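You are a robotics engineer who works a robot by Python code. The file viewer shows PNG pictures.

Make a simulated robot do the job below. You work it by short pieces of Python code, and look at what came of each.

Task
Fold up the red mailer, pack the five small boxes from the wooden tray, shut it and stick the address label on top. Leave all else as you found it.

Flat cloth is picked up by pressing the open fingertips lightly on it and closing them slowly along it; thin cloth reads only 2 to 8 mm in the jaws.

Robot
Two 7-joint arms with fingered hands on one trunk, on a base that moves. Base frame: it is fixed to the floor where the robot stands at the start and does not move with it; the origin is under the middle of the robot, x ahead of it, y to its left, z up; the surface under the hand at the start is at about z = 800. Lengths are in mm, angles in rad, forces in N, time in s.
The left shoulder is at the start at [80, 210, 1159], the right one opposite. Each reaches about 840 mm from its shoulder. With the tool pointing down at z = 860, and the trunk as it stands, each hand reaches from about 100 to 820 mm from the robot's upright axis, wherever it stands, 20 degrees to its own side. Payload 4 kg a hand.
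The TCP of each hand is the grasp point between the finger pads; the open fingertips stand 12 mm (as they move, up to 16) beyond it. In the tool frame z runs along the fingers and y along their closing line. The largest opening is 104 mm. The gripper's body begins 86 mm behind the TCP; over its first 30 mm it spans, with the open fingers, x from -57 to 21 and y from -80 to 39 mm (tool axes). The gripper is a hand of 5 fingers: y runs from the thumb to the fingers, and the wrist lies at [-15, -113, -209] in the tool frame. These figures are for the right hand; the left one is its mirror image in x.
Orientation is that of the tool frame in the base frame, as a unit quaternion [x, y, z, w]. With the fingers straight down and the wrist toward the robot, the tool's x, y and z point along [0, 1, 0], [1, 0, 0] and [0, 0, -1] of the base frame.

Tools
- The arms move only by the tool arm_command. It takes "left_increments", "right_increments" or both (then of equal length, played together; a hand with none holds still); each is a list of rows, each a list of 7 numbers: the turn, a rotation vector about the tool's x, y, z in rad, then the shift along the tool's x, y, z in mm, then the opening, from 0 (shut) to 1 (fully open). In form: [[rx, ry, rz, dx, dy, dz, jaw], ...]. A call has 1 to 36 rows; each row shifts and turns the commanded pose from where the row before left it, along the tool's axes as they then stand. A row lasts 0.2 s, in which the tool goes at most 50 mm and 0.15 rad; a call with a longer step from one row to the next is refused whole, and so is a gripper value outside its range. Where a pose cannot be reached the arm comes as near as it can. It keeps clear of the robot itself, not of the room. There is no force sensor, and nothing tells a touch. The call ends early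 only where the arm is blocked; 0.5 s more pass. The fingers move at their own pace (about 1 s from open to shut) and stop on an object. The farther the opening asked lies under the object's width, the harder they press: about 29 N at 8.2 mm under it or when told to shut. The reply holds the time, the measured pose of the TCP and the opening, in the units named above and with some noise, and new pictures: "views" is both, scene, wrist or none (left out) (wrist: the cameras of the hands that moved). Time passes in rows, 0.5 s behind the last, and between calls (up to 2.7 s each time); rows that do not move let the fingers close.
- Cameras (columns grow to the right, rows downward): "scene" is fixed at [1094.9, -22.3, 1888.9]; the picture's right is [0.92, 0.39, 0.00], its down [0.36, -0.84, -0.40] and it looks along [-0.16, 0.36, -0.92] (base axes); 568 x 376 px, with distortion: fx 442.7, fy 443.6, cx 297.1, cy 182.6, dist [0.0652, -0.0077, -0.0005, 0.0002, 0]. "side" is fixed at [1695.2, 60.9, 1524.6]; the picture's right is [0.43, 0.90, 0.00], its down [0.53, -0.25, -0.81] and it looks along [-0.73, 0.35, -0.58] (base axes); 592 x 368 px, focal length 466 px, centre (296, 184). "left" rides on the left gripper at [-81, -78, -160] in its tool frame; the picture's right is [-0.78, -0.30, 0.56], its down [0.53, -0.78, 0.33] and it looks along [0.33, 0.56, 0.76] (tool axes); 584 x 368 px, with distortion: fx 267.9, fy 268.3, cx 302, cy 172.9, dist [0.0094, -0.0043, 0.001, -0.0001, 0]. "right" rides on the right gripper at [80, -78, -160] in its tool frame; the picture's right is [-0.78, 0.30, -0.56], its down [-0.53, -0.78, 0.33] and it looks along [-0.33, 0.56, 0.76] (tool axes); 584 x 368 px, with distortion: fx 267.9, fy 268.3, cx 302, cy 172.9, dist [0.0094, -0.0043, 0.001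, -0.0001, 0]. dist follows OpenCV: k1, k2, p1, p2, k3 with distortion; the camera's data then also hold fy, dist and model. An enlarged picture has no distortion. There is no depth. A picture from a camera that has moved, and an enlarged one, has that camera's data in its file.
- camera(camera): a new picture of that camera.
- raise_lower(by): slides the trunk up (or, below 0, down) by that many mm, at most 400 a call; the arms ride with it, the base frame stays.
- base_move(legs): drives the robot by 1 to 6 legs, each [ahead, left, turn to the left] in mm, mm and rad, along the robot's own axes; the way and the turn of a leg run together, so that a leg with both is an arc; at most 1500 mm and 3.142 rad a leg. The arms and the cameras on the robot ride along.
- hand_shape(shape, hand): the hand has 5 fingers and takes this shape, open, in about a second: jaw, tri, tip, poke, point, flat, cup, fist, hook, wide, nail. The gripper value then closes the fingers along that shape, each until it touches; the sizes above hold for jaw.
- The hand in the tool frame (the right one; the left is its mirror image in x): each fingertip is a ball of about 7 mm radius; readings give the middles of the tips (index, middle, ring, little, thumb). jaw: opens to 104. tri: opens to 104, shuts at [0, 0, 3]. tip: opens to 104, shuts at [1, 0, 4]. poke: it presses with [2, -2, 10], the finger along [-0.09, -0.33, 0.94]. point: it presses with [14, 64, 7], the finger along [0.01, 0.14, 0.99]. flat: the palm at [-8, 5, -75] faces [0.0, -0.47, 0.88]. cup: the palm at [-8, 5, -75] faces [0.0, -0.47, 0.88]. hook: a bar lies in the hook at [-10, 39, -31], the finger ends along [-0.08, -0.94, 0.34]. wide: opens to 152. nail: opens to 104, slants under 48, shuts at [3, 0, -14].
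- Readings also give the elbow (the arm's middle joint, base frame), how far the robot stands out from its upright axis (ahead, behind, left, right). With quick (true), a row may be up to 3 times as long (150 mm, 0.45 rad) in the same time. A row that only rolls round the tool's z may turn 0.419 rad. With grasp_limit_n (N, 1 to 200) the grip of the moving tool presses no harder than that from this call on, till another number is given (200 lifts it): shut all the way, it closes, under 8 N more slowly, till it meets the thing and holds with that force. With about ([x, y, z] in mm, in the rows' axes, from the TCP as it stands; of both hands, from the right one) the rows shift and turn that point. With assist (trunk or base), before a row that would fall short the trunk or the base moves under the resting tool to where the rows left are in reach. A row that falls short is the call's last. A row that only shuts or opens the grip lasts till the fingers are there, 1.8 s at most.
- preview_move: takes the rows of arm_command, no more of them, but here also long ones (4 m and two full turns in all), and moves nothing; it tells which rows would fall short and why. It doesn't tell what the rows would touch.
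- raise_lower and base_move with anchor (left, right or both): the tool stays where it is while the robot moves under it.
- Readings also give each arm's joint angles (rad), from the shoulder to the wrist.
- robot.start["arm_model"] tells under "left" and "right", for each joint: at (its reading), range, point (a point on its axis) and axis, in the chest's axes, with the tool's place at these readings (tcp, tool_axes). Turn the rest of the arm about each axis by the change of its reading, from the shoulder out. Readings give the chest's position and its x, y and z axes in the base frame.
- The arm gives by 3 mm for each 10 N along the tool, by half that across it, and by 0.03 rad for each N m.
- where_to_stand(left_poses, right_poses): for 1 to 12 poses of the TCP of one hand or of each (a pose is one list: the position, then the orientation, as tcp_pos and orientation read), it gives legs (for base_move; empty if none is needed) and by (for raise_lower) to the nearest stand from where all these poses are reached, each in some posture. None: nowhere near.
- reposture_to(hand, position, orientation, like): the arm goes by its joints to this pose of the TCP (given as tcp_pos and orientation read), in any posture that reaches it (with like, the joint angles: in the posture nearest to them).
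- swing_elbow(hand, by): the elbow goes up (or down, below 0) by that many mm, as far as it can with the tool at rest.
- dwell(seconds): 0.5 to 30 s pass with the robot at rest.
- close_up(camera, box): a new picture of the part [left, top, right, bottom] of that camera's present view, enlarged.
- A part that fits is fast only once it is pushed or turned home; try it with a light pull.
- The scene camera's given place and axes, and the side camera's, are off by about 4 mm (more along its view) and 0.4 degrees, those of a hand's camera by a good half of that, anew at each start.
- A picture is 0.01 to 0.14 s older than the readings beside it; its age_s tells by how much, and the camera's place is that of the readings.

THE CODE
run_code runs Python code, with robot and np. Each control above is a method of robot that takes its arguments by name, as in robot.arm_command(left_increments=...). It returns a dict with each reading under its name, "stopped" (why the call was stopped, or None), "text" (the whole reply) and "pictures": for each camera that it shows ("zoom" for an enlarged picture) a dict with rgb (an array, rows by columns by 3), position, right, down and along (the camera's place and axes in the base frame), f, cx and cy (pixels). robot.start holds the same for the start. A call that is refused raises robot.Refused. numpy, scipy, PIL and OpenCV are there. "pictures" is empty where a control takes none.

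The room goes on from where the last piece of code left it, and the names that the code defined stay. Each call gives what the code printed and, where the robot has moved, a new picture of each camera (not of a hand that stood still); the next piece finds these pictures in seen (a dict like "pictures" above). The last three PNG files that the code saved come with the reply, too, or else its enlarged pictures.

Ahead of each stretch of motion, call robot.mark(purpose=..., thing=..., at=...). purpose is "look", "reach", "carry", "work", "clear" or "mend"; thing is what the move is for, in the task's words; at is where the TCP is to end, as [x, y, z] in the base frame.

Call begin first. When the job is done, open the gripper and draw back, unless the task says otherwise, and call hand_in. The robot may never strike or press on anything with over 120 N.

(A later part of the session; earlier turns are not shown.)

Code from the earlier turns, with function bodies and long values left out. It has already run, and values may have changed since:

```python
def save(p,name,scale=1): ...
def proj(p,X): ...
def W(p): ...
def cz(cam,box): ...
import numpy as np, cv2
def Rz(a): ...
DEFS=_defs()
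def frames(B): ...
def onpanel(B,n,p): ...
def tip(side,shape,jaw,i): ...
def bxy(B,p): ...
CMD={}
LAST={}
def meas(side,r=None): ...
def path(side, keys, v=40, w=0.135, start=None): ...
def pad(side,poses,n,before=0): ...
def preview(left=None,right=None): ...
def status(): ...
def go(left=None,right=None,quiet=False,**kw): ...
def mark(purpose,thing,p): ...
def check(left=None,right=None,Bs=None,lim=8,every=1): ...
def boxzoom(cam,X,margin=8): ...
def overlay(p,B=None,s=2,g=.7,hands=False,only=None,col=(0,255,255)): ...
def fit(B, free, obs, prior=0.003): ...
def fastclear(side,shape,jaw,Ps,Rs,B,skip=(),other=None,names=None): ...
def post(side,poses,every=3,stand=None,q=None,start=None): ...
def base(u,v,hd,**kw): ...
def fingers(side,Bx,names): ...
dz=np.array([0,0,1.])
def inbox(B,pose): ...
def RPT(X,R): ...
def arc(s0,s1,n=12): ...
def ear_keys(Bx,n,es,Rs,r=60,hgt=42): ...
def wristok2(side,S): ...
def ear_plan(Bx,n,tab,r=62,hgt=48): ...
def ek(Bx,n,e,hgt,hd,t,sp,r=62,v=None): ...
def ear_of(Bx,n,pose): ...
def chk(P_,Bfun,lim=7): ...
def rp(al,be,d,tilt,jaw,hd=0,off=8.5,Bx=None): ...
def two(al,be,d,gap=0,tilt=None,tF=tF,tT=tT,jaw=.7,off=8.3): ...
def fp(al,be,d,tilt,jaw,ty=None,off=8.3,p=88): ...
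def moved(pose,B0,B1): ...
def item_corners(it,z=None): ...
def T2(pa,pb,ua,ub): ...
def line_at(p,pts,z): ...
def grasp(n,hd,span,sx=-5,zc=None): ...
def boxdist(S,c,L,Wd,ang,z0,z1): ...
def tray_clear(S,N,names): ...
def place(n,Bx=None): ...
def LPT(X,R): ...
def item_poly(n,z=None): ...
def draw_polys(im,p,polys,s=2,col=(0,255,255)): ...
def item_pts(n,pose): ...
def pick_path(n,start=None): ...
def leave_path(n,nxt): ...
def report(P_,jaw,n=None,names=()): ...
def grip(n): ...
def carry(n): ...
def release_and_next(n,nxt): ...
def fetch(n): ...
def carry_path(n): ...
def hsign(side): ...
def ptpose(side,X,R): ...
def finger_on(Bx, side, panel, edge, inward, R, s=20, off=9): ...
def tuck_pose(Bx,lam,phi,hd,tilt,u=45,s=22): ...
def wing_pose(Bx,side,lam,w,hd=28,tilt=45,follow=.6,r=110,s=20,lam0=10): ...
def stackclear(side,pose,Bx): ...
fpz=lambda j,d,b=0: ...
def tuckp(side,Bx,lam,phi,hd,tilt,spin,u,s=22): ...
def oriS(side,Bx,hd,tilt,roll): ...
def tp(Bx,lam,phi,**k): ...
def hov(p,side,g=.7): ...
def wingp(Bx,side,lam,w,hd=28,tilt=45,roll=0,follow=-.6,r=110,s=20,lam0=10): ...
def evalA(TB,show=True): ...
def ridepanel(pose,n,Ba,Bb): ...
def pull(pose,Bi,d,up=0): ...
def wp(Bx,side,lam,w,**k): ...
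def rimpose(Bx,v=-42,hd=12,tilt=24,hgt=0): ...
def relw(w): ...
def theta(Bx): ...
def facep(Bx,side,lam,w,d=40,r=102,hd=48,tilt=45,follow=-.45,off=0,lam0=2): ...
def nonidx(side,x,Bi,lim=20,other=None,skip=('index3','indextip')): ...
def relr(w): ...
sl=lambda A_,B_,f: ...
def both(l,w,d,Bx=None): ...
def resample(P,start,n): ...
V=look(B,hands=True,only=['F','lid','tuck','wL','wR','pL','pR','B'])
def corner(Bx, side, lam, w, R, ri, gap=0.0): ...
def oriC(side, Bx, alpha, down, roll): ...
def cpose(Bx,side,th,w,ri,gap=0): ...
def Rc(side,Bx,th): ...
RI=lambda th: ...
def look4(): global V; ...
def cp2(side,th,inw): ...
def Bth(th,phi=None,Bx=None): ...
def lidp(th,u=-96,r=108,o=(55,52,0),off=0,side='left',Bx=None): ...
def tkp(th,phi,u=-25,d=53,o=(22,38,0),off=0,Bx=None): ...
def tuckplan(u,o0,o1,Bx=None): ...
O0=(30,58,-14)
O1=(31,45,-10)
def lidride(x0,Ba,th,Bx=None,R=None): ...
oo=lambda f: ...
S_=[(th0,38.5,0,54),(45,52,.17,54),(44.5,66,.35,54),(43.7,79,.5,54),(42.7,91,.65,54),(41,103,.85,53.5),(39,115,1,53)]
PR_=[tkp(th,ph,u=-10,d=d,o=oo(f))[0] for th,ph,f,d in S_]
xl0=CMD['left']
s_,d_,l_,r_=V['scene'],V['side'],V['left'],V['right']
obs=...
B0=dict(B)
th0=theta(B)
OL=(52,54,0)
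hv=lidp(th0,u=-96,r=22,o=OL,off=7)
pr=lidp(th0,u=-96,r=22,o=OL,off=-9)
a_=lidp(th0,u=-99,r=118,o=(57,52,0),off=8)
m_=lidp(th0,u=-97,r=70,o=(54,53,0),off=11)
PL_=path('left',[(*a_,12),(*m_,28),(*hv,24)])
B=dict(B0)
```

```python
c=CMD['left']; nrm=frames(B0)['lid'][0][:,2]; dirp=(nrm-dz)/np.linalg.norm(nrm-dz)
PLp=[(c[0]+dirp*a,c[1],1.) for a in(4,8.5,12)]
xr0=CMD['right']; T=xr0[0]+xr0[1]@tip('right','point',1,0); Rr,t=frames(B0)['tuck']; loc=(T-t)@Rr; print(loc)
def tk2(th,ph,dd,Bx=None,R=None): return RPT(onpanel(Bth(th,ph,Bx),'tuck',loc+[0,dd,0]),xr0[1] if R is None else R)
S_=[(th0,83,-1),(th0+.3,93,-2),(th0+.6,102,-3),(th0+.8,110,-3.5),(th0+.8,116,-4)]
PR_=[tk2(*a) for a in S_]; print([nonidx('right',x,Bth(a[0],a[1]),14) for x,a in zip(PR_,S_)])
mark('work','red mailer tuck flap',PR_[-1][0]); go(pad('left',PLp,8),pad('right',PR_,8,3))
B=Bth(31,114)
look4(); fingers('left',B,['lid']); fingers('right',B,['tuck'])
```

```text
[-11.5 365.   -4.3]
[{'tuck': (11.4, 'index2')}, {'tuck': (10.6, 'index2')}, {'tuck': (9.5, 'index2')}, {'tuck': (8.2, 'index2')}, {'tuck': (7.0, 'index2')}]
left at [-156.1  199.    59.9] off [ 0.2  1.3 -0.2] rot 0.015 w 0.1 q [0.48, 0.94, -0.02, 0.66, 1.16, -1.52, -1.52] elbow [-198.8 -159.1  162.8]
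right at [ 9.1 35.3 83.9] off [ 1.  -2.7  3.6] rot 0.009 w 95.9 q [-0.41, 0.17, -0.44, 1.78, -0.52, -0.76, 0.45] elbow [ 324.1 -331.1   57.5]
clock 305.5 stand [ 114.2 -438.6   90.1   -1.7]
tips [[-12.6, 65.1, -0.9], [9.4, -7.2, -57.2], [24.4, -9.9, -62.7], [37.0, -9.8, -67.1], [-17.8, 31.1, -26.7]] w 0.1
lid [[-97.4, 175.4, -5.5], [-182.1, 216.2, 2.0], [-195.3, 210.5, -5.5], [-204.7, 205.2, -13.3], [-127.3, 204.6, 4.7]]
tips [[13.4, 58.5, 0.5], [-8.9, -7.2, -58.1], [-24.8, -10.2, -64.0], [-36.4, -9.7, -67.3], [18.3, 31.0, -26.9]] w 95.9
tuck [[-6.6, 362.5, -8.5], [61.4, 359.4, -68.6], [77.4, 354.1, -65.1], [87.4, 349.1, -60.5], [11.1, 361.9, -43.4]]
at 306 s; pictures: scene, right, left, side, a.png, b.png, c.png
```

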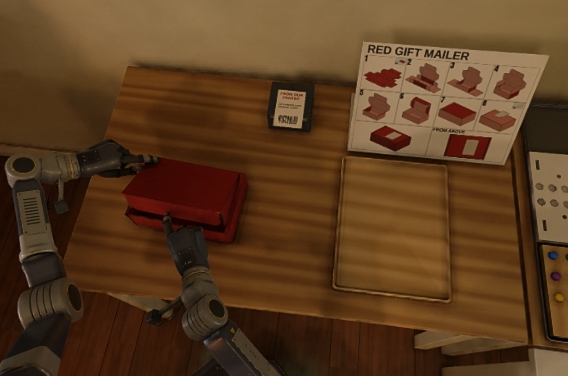

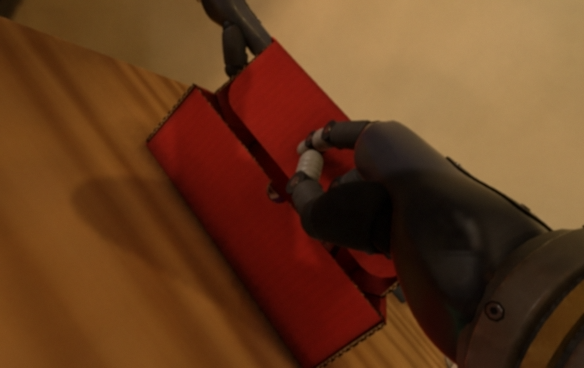

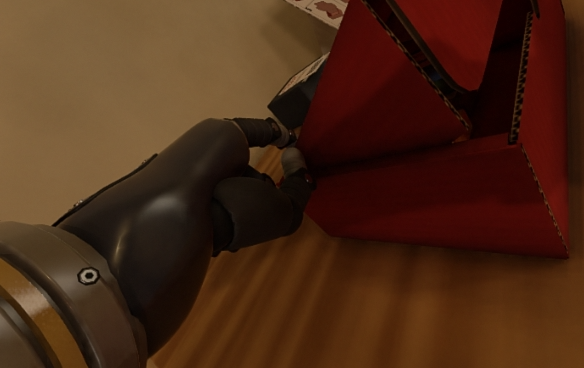

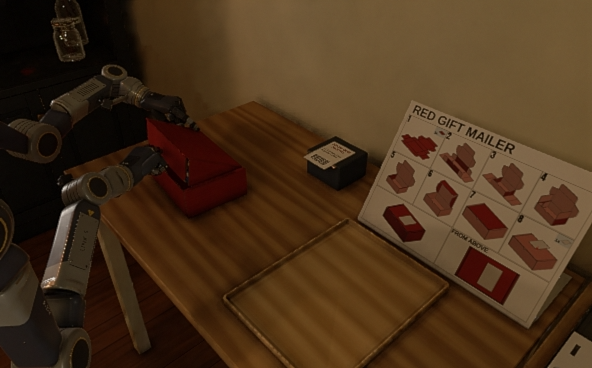

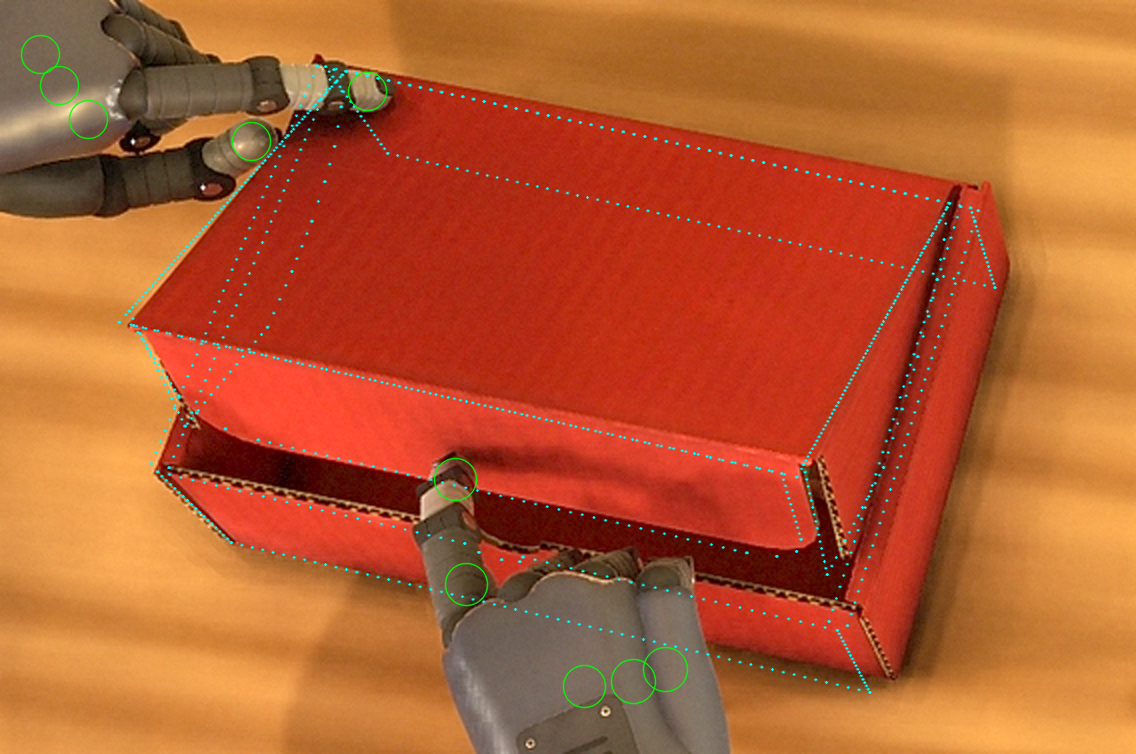

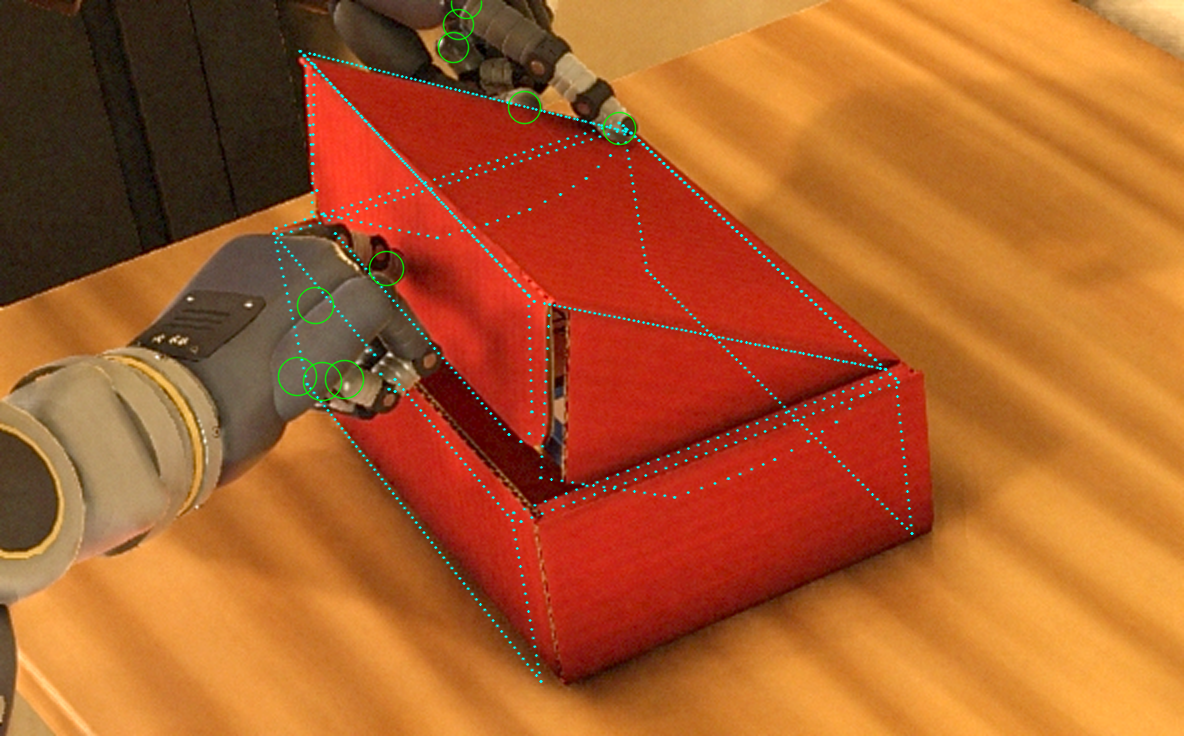

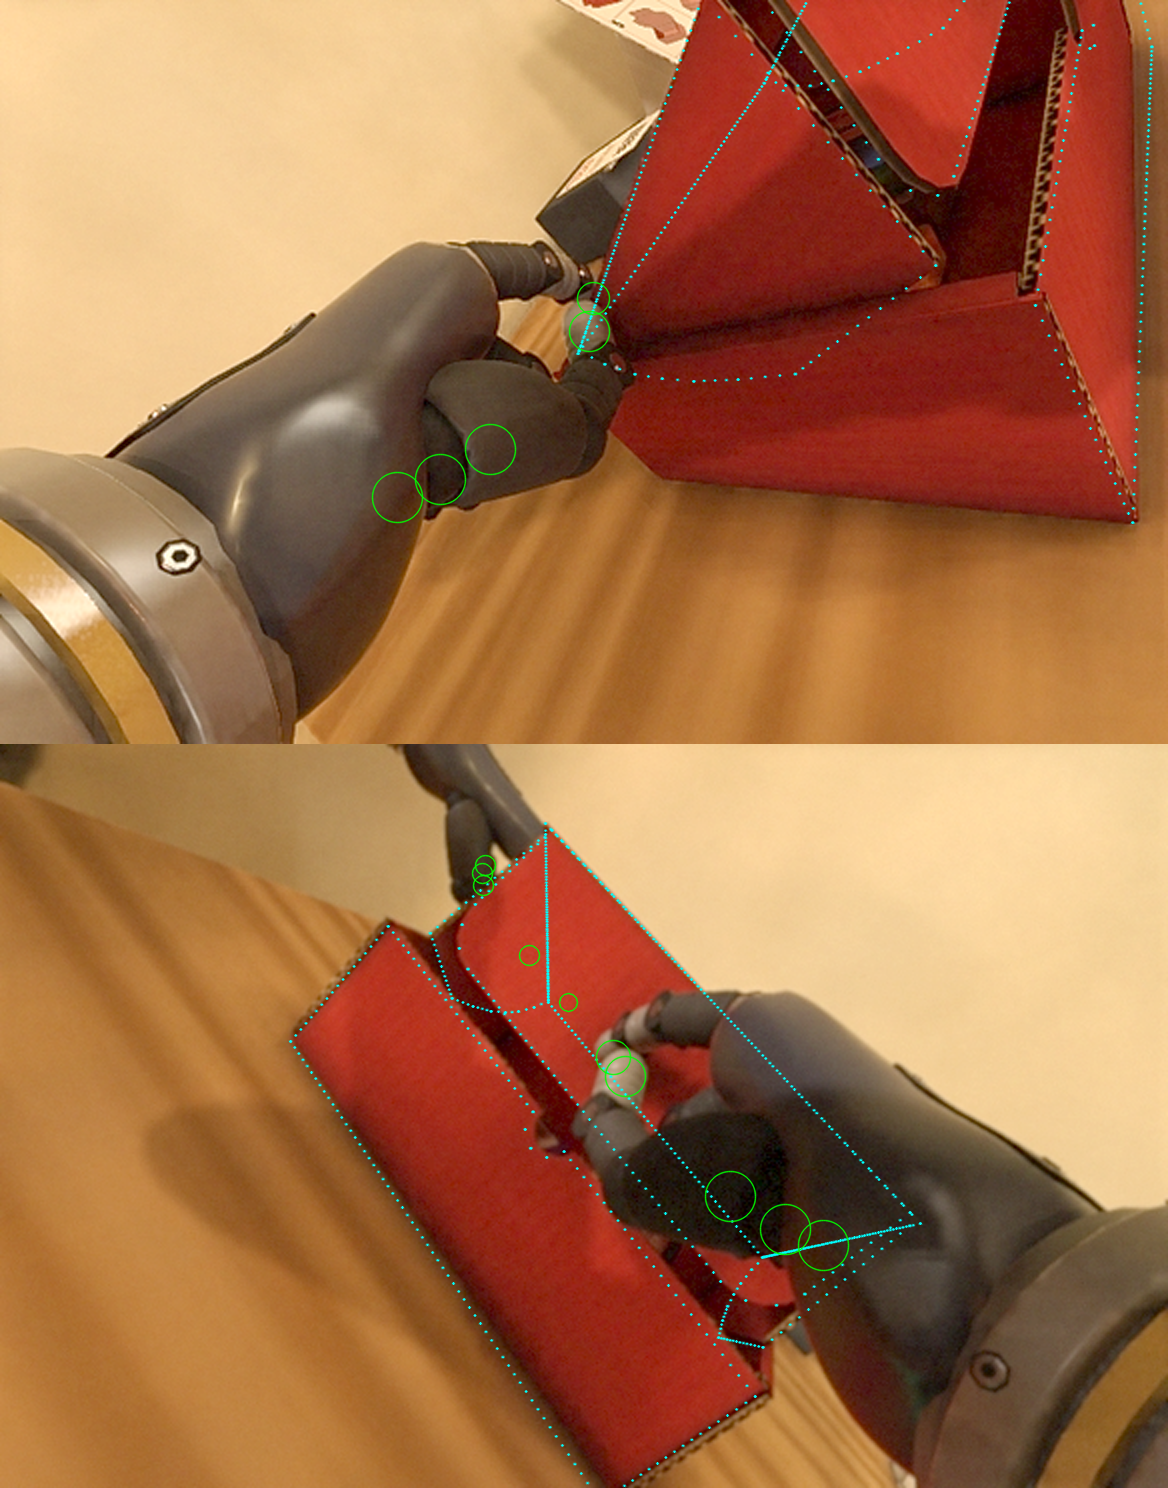

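```python
import inspect
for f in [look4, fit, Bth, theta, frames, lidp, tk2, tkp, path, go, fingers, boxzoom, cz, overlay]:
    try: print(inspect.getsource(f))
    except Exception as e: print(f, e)
print(B)
look4()
```

```text
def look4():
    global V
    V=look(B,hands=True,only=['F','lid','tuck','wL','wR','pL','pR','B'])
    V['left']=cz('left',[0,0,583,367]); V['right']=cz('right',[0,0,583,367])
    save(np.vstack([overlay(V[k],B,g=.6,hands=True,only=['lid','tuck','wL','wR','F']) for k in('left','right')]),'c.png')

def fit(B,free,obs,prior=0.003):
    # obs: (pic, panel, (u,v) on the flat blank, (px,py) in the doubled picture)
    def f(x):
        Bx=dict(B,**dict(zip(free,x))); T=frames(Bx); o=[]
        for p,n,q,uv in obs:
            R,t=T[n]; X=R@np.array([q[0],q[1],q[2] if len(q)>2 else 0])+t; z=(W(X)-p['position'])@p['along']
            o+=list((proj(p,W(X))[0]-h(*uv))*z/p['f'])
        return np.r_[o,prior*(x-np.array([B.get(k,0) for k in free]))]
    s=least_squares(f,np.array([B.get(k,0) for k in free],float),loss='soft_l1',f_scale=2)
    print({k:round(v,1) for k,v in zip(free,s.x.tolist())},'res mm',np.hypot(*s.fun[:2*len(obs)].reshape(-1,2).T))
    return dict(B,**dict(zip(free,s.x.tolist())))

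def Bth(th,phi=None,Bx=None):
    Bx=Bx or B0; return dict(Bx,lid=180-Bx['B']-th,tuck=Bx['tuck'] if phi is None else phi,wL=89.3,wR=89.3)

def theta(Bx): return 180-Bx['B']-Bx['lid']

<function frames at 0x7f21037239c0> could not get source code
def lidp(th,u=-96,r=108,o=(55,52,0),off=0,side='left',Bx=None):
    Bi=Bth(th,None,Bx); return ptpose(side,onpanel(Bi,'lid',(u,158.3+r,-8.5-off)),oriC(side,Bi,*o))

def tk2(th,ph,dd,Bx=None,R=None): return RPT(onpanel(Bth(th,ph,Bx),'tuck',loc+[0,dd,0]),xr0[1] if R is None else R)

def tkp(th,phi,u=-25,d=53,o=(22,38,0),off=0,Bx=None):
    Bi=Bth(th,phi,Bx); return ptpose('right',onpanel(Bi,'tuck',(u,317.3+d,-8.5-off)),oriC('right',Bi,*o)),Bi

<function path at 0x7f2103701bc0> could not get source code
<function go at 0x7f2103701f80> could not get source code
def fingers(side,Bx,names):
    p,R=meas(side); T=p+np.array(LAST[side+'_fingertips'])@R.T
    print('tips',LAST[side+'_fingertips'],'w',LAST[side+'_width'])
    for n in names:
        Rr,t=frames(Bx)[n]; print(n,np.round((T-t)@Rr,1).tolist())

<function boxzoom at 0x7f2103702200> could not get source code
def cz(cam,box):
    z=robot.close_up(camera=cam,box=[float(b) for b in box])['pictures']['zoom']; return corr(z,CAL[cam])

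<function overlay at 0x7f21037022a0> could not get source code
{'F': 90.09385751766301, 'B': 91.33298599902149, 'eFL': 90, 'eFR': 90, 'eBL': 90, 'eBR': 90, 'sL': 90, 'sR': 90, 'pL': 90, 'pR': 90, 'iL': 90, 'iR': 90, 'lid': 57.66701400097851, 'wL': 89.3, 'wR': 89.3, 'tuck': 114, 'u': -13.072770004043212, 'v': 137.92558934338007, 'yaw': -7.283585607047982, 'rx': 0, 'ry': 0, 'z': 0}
at 306 s; pictures: a.png, b.png, c.png
```

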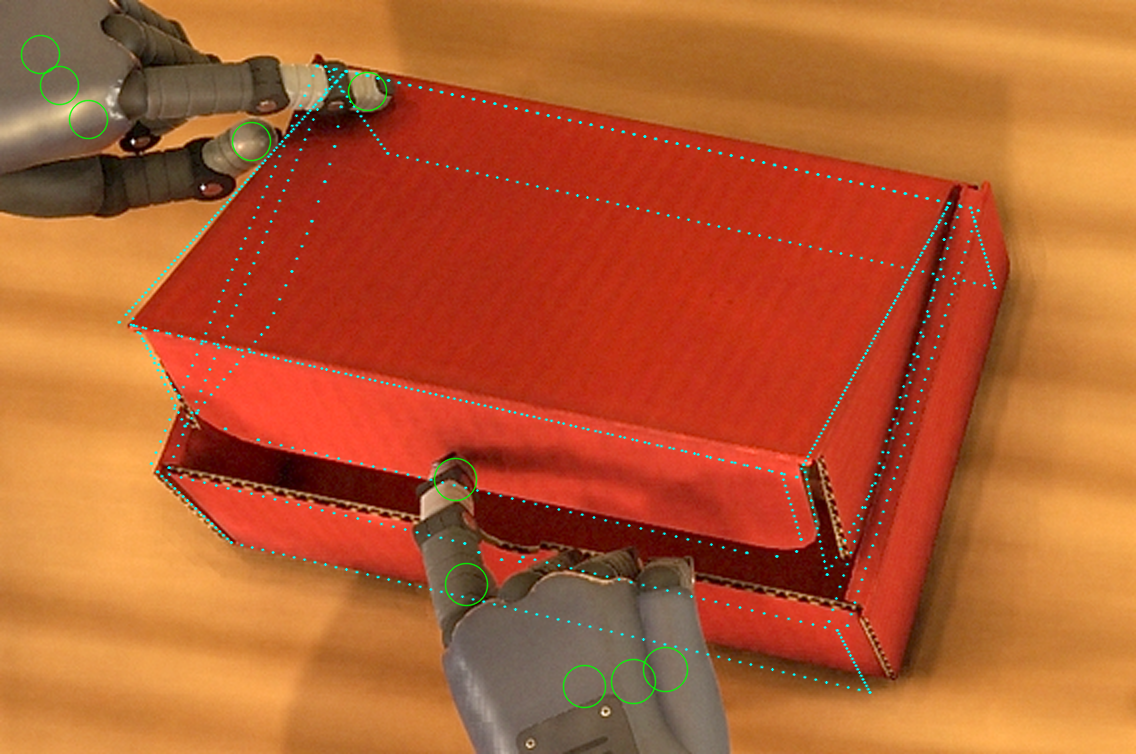

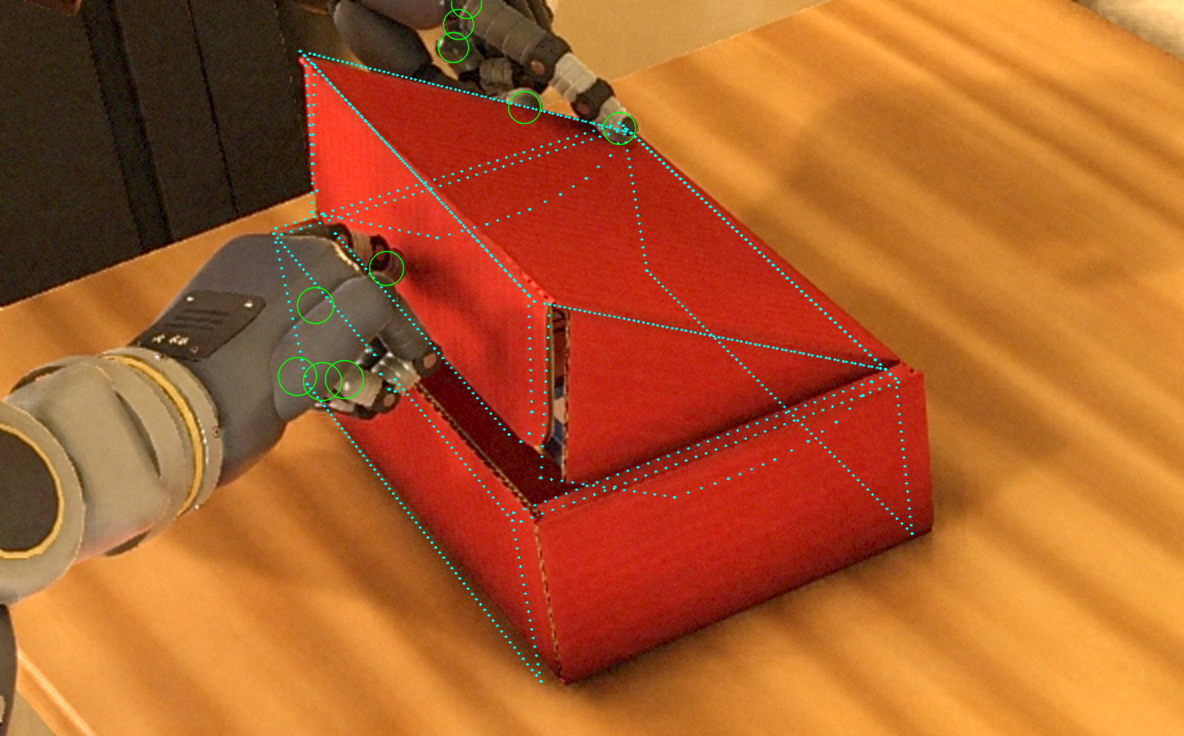

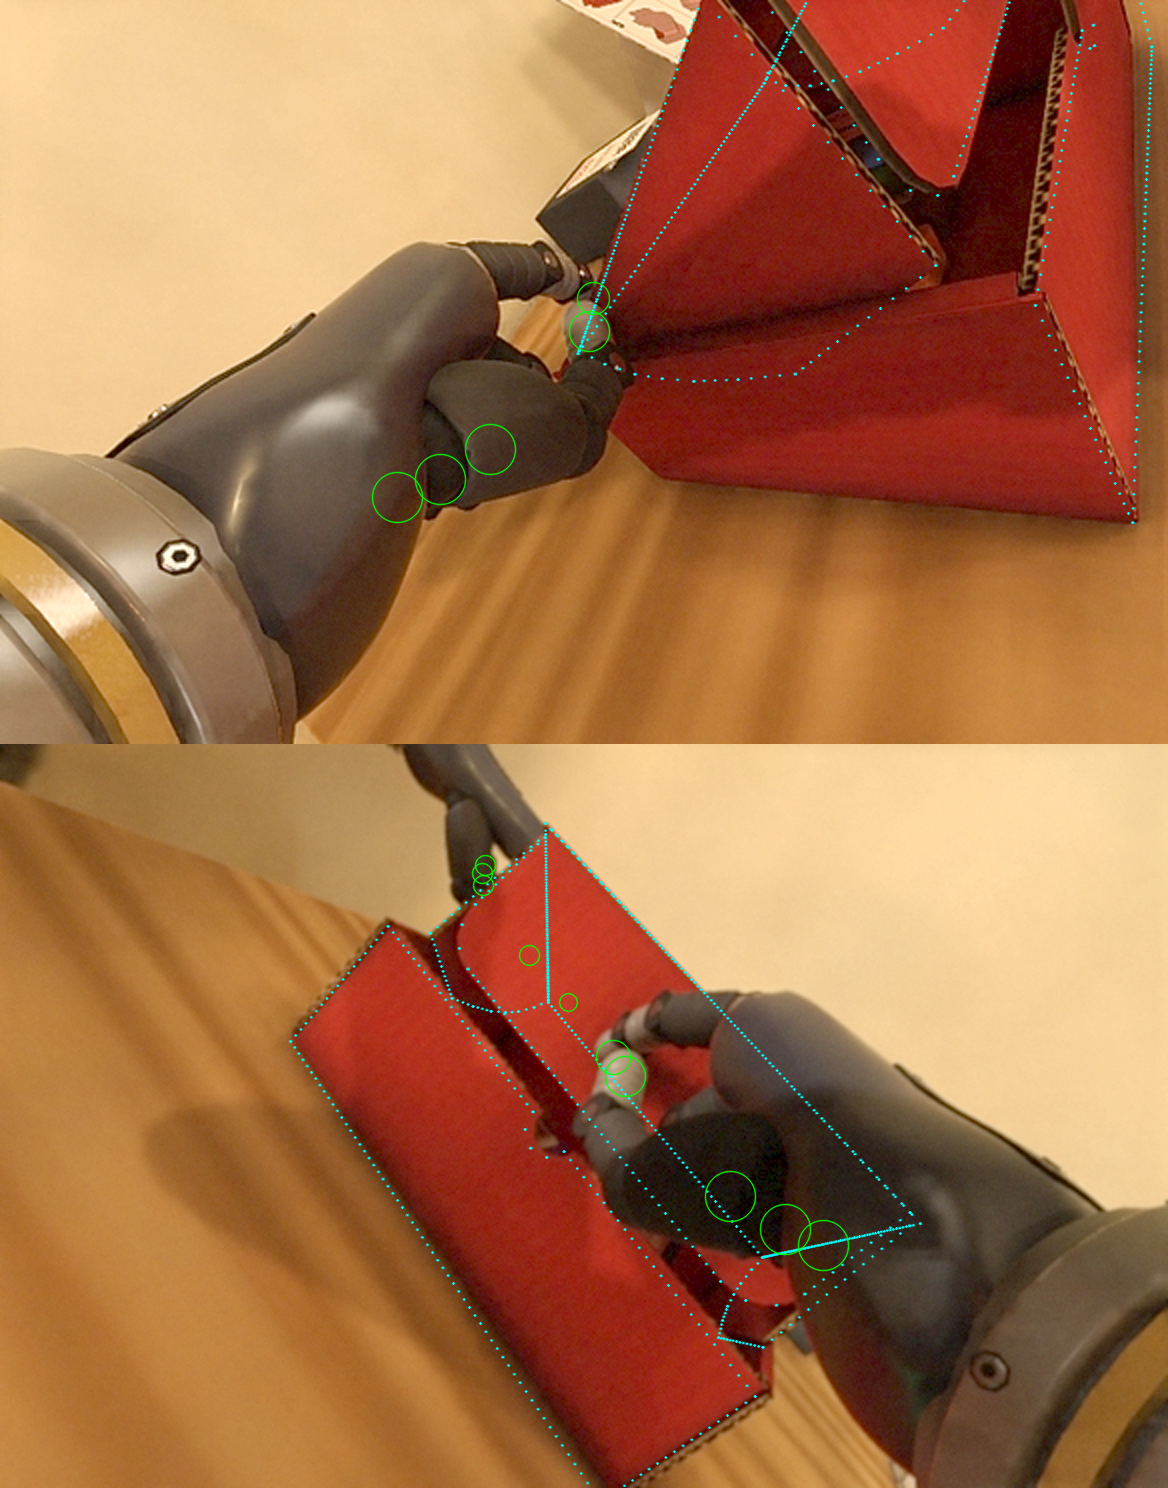

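```python
for n,par,a,b,poly in DEFS:
    print(n,par,a,b,np.round(np.array(poly),1).tolist() if len(poly)<16 else (np.round(np.array(poly),1).tolist()))
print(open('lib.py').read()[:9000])
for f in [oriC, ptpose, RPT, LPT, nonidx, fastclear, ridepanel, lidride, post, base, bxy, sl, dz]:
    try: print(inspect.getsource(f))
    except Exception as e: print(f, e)
```

```text
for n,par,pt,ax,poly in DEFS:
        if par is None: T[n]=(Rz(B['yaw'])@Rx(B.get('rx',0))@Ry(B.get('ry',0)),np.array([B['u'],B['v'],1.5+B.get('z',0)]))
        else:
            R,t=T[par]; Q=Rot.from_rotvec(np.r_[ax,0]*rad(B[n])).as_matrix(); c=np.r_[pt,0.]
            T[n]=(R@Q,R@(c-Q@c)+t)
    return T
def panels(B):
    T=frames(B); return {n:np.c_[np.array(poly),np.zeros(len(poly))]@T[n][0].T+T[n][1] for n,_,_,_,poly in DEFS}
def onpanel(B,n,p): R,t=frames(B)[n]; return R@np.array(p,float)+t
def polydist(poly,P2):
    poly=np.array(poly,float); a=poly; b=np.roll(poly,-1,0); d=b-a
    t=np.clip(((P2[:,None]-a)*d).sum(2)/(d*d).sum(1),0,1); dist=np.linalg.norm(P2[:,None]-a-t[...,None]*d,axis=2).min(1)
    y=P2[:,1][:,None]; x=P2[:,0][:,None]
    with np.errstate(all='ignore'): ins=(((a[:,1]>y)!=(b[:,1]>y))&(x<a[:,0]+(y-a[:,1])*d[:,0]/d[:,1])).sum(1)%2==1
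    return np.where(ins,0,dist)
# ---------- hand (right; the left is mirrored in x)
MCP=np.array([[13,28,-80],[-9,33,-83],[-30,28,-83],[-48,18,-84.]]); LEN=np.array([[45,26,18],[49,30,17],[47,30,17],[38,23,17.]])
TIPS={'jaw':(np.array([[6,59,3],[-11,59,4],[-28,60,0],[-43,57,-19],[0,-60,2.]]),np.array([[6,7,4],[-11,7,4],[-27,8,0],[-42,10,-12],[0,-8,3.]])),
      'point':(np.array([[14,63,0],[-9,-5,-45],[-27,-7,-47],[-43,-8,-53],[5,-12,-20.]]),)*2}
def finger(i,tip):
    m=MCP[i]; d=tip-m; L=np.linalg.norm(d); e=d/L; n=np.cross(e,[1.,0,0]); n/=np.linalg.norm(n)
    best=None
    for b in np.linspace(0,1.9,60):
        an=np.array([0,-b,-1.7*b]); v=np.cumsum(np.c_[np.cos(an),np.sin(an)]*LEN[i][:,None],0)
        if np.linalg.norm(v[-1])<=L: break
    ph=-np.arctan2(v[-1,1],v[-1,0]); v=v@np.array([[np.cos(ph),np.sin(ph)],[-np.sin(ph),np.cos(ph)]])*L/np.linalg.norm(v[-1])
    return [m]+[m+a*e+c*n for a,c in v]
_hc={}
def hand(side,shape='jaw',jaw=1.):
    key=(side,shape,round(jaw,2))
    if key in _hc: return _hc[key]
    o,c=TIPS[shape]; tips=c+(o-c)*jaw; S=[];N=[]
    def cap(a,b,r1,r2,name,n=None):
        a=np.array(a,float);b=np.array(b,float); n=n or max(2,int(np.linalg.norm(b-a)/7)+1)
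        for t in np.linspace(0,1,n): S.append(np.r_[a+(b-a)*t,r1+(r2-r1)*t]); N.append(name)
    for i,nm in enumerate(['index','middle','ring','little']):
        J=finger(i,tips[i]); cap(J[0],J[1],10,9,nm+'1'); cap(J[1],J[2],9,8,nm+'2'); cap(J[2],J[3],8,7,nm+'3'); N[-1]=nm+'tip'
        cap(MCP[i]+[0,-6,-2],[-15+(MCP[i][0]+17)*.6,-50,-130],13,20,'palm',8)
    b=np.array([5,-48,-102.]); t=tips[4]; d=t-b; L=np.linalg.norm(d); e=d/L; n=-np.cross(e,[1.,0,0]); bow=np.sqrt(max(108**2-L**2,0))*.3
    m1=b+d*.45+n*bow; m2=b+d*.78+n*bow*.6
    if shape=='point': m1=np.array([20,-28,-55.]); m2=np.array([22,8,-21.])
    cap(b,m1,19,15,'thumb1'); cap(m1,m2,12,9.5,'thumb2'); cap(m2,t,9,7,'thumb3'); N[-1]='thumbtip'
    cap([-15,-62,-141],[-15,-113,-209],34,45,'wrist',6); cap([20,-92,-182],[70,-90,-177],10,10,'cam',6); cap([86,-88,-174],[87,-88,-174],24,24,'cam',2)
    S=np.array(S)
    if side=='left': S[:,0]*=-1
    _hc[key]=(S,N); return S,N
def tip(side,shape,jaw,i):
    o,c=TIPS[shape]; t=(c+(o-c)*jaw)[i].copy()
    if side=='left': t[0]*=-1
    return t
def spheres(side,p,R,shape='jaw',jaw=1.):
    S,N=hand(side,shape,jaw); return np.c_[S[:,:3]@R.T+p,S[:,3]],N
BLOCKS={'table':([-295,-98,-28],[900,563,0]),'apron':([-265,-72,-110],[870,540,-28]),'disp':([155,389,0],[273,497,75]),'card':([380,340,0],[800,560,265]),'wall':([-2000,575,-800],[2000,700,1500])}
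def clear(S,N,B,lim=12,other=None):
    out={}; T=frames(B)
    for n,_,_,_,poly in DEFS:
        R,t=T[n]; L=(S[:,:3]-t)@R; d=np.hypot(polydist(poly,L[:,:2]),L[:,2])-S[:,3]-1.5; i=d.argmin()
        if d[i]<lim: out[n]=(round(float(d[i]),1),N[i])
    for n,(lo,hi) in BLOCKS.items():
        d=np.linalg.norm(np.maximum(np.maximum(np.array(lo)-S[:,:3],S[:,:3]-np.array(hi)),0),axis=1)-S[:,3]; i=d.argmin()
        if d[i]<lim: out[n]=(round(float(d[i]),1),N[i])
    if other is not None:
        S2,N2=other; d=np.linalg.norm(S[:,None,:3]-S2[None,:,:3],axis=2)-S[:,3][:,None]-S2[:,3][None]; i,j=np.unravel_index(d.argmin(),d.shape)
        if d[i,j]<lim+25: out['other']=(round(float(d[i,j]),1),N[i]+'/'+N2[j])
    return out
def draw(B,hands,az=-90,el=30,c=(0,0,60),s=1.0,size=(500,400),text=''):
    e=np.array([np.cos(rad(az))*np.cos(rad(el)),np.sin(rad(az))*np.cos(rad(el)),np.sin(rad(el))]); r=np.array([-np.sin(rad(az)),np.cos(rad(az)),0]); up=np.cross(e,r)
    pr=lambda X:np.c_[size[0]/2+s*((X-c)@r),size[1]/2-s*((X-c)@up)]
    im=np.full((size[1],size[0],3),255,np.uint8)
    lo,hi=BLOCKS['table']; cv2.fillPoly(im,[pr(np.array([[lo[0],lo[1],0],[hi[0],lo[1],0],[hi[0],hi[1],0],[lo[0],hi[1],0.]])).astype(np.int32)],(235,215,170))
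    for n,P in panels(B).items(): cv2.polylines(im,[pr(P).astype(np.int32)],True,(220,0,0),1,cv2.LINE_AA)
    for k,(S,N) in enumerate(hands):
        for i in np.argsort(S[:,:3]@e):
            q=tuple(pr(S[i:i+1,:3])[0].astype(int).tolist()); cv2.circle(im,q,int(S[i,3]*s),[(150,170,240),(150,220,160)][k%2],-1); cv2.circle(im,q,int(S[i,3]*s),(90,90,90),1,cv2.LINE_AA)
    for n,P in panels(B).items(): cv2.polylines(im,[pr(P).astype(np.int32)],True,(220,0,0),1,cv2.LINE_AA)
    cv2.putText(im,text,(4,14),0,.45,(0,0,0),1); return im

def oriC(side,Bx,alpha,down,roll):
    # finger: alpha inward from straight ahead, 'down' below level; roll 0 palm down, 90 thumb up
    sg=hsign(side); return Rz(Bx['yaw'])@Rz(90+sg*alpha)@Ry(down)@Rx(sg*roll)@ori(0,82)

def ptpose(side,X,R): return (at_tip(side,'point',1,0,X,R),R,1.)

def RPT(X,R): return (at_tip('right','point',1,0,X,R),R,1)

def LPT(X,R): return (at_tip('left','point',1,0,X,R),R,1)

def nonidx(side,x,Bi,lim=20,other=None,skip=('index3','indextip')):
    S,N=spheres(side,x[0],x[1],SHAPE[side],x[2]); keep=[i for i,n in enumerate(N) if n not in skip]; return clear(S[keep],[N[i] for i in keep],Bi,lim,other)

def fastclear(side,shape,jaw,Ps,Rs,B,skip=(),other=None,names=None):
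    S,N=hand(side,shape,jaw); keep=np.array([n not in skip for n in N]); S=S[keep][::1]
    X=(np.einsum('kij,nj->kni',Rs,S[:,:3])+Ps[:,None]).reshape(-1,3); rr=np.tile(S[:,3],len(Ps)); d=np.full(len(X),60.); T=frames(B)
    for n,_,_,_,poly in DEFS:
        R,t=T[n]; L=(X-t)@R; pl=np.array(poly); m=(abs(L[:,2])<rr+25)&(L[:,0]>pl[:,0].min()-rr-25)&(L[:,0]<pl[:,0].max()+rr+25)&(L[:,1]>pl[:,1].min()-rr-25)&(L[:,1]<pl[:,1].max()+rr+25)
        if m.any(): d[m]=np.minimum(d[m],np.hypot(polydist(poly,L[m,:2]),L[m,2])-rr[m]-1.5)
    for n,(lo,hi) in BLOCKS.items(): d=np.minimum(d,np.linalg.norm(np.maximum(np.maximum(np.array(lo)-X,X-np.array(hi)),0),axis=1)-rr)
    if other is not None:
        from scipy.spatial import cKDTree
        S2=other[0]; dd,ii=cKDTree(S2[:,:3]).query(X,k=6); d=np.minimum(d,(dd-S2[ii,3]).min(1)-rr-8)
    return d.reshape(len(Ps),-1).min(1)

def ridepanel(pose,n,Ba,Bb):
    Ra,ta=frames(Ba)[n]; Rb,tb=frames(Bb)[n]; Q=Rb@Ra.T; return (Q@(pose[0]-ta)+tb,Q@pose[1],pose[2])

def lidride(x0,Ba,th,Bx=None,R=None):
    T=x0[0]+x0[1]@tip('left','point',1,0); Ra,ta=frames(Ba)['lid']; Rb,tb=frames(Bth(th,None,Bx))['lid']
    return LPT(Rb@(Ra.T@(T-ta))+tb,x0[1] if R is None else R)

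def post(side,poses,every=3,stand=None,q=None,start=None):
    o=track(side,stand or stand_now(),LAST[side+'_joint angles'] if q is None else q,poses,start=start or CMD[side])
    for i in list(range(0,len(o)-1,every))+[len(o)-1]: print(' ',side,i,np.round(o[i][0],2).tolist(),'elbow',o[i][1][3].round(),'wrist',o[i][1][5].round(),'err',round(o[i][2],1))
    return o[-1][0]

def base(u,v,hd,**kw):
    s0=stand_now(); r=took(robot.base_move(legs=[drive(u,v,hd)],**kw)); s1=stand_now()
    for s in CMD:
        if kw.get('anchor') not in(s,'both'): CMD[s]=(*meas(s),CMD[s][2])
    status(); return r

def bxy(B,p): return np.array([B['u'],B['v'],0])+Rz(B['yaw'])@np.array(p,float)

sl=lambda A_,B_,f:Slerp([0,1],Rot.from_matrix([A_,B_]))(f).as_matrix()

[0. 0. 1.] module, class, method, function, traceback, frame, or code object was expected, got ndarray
at 306 s; pictures: none, as the robot has not moved
```

```python
for n,par,a,b,poly in DEFS:
    if n in ('F','B','lid','tuck','wR','sR','pR','iR'): print(n,par,a,b,np.round(np.array(poly),1).tolist())
s=open('lib.py').read(); i=s.find('def ori('); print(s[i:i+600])
save(overlay(V['scene'],None,g=.7),'a.png'); save(overlay(V['side'],None,g=.7),'b.png')
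```

```text
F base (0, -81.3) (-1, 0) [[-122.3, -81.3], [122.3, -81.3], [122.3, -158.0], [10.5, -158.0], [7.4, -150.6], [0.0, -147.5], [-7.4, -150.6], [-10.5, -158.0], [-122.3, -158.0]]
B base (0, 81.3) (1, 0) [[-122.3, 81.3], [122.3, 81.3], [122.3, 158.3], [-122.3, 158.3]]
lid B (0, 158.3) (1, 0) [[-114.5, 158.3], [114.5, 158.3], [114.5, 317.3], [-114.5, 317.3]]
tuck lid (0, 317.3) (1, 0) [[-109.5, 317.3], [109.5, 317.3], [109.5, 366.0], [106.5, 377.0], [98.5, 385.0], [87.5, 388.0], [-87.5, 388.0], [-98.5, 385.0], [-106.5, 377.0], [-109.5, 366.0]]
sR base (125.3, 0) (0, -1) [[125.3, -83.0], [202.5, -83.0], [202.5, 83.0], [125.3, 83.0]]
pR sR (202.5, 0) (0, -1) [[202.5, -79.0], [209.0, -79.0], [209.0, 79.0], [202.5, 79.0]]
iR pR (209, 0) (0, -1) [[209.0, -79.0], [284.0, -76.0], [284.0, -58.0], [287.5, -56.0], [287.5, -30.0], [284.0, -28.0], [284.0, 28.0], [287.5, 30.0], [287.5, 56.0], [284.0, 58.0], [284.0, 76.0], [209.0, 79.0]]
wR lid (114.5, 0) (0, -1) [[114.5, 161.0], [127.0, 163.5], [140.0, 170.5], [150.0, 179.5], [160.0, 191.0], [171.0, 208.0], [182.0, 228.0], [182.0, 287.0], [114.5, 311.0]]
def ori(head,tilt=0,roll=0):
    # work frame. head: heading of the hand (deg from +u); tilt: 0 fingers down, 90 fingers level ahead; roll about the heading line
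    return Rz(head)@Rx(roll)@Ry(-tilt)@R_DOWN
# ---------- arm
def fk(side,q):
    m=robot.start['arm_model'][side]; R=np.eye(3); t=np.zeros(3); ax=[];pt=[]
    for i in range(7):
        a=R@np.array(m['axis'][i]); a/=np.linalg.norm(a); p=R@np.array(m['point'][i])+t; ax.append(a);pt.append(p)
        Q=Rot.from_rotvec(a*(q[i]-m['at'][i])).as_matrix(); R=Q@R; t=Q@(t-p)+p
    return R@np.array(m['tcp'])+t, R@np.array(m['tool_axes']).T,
at 306 s; pictures: a.png, b.png
```

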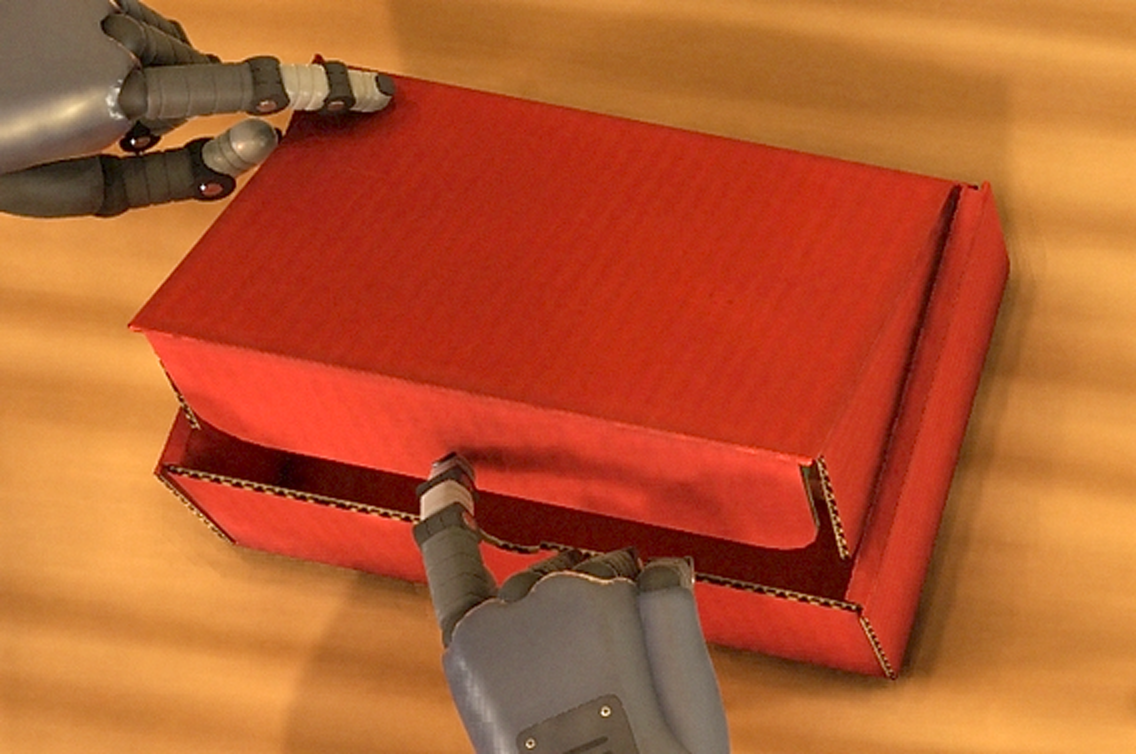

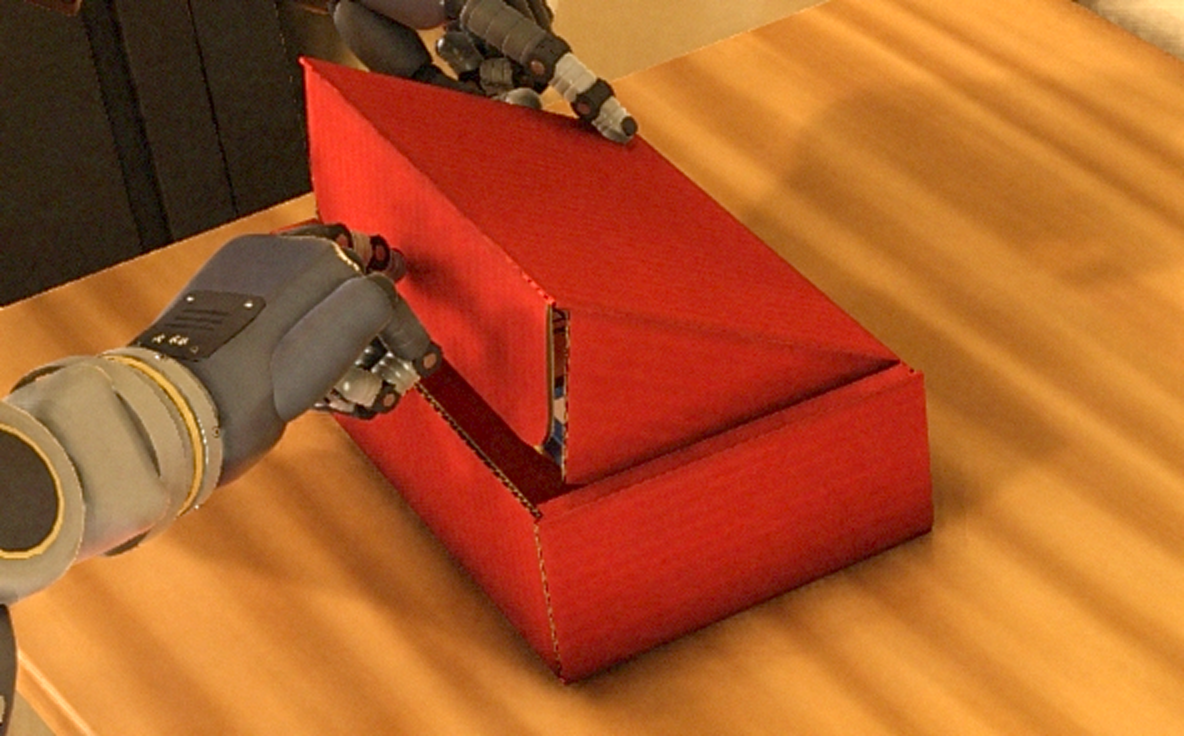

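```python
a_,b_,l_,r_=V['scene'],V['side'],V['left'],V['right']
obs=[(a_,'sR',(125.3,-83,-1.5),(895,679)),(a_,'sR',(202.5,-83,-1.5),(863,613)),(a_,'sR',(202.5,83,-1.5),(990,184)),(a_,'sR',(125.3,83,-1.5),(1011,268)),
(a_,'sL',(-202.5,-83,-1.5),(155,473)),(a_,'sL',(-125.3,-83,-1.5),(234,545)),(a_,'lid',(-114.5,317.3,-1),(129,326)),(a_,'lid',(114.5,317.3,-1),(820,462)),
(a_,'tuck',(87.5,388,-1.5),(780,550)),(a_,'tuck',(-87.5,388,-1.5),(245,440)),(a_,'F',(122.3,-158),(860,608)),(a_,'F',(-122.3,-158),(166,468)),
(b_,'sR',(125.3,-83,-1.5),(566,685)),(b_,'sR',(202.5,-83,-1.5),(541,517)),(b_,'sR',(202.5,83,-1.5),(923,374)),(b_,'sR',(125.3,83,-1.5),(933,529)),
(b_,'lid',(-114.5,317.3,-1),(301,59)),(b_,'lid',(114.5,317.3,-1),(556,303)),(b_,'tuck',(87.5,388,-1.5),(530,443)),
(l_,'sL',(-125.3,-83,-1.5),(1138,521)),(l_,'sL',(-125.3,83,-1.5),(666,479)),(l_,'tuck',(-87.5,388,-1.5),(957,185)),(l_,'F',(-122.3,-158),(1027,292))]
Bn=fit(B,['u','v','yaw','lid','tuck','F'],obs); print(theta(Bn))
for k,nm in zip(('scene','side'),'ab'): save(overlay(V[k],Bn,hands=True,only=['F','lid','tuck','sR','sL']),nm+'.png')
save(np.vstack([overlay(V[k],Bn,g=.6,hands=True,only=['lid','tuck','wL','wR','F']) for k in('left','right')]),'c.png')
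fingers('left',Bn,['lid']); fingers('right',Bn,['tuck','F']); status()
inb=lambda Bx,X: Rz(-Bx['yaw'])@(X-np.array([Bx['u'],Bx['v'],0]))
print('edge',inb(Bn,onpanel(Bn,'tuck',(0,388,-1.5))),'rim',inb(Bn,onpanel(Bn,'F',(50,-158,1.5))))
for s_ in('left','right'):
    print(s_,'cmd tip',inb(Bn,CMD[s_][0]+CMD[s_][1]@tip(s_,'point',1,0)),'meas',inb(Bn,meas(s_)[0]+meas(s_)[1]@np.array(LAST[s_+'_fingertips'][0])))
```

```text
{'u': -10.9, 'v': 142.1, 'yaw': -5.6, 'lid': 59.0, 'tuck': 114.6, 'F': 90.8} res mm [1.  1.9 1.3 0.7 0.3 1.8 0.8 2.1 6.2 9.3 1.4 1.5 0.6 3.1 1.1 1.6 0.8 0.8 1.  0.8 1.6 1.4 0.1]
29.635925488288315
tips [[-12.6, 65.1, -0.9], [9.4, -7.2, -57.2], [24.4, -9.9, -62.7], [37.0, -9.8, -67.1], [-17.8, 31.1, -26.7]] w 0.1
lid [[-97.2, 176.6, -5.2], [-182.9, 215.3, 0.1], [-195.9, 209.2, -7.4], [-205.0, 203.4, -15.2], [-128.0, 205.2, 3.9]]
tips [[13.4, 58.5, 0.5], [-8.9, -7.2, -58.1], [-24.8, -10.2, -64.0], [-36.4, -9.7, -67.3], [18.3, 31.0, -26.9]] w 95.9
tuck [[-10.5, 359.1, -12.5], [55.8, 354.1, -74.4], [71.9, 348.9, -71.2], [82.0, 344.2, -66.8], [6.2, 357.3, -47.8]]
F [[-10.5, -196.4, 4.9], [55.8, -206.0, -56.5], [71.9, -210.9, -52.9], [82.0, -215.3, -48.1], [6.2, -200.8, -30.2]]
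left at [-156.1  199.    59.9] off [ 0.2  1.3 -0.2] rot 0.015 w 0.1 q [0.48, 0.94, -0.02, 0.66, 1.16, -1.52, -1.52] elbow [-198.8 -159.1  162.8]
right at [ 9.1 35.3 83.9] off [ 1.  -2.7  3.6] rot 0.009 w 95.9 q [-0.41, 0.17, -0.44, 1.78, -0.52, -0.76, 0.45] elbow [ 324.1 -331.1   57.5]
clock 305.5 stand [ 114.2 -438.6   90.1   -1.7]
edge [  0.  -66.4  86.8] rim [ 50.  -78.7  78.2]
left cmd tip [-95.8  63.7  91.4] meas [-97.2  66.2  92. ]
right cmd tip [-15.2 -68.7 117.7] meas [-10.5 -74.8 116.6]
at 306 s; pictures: a.png, b.png, c.png
```

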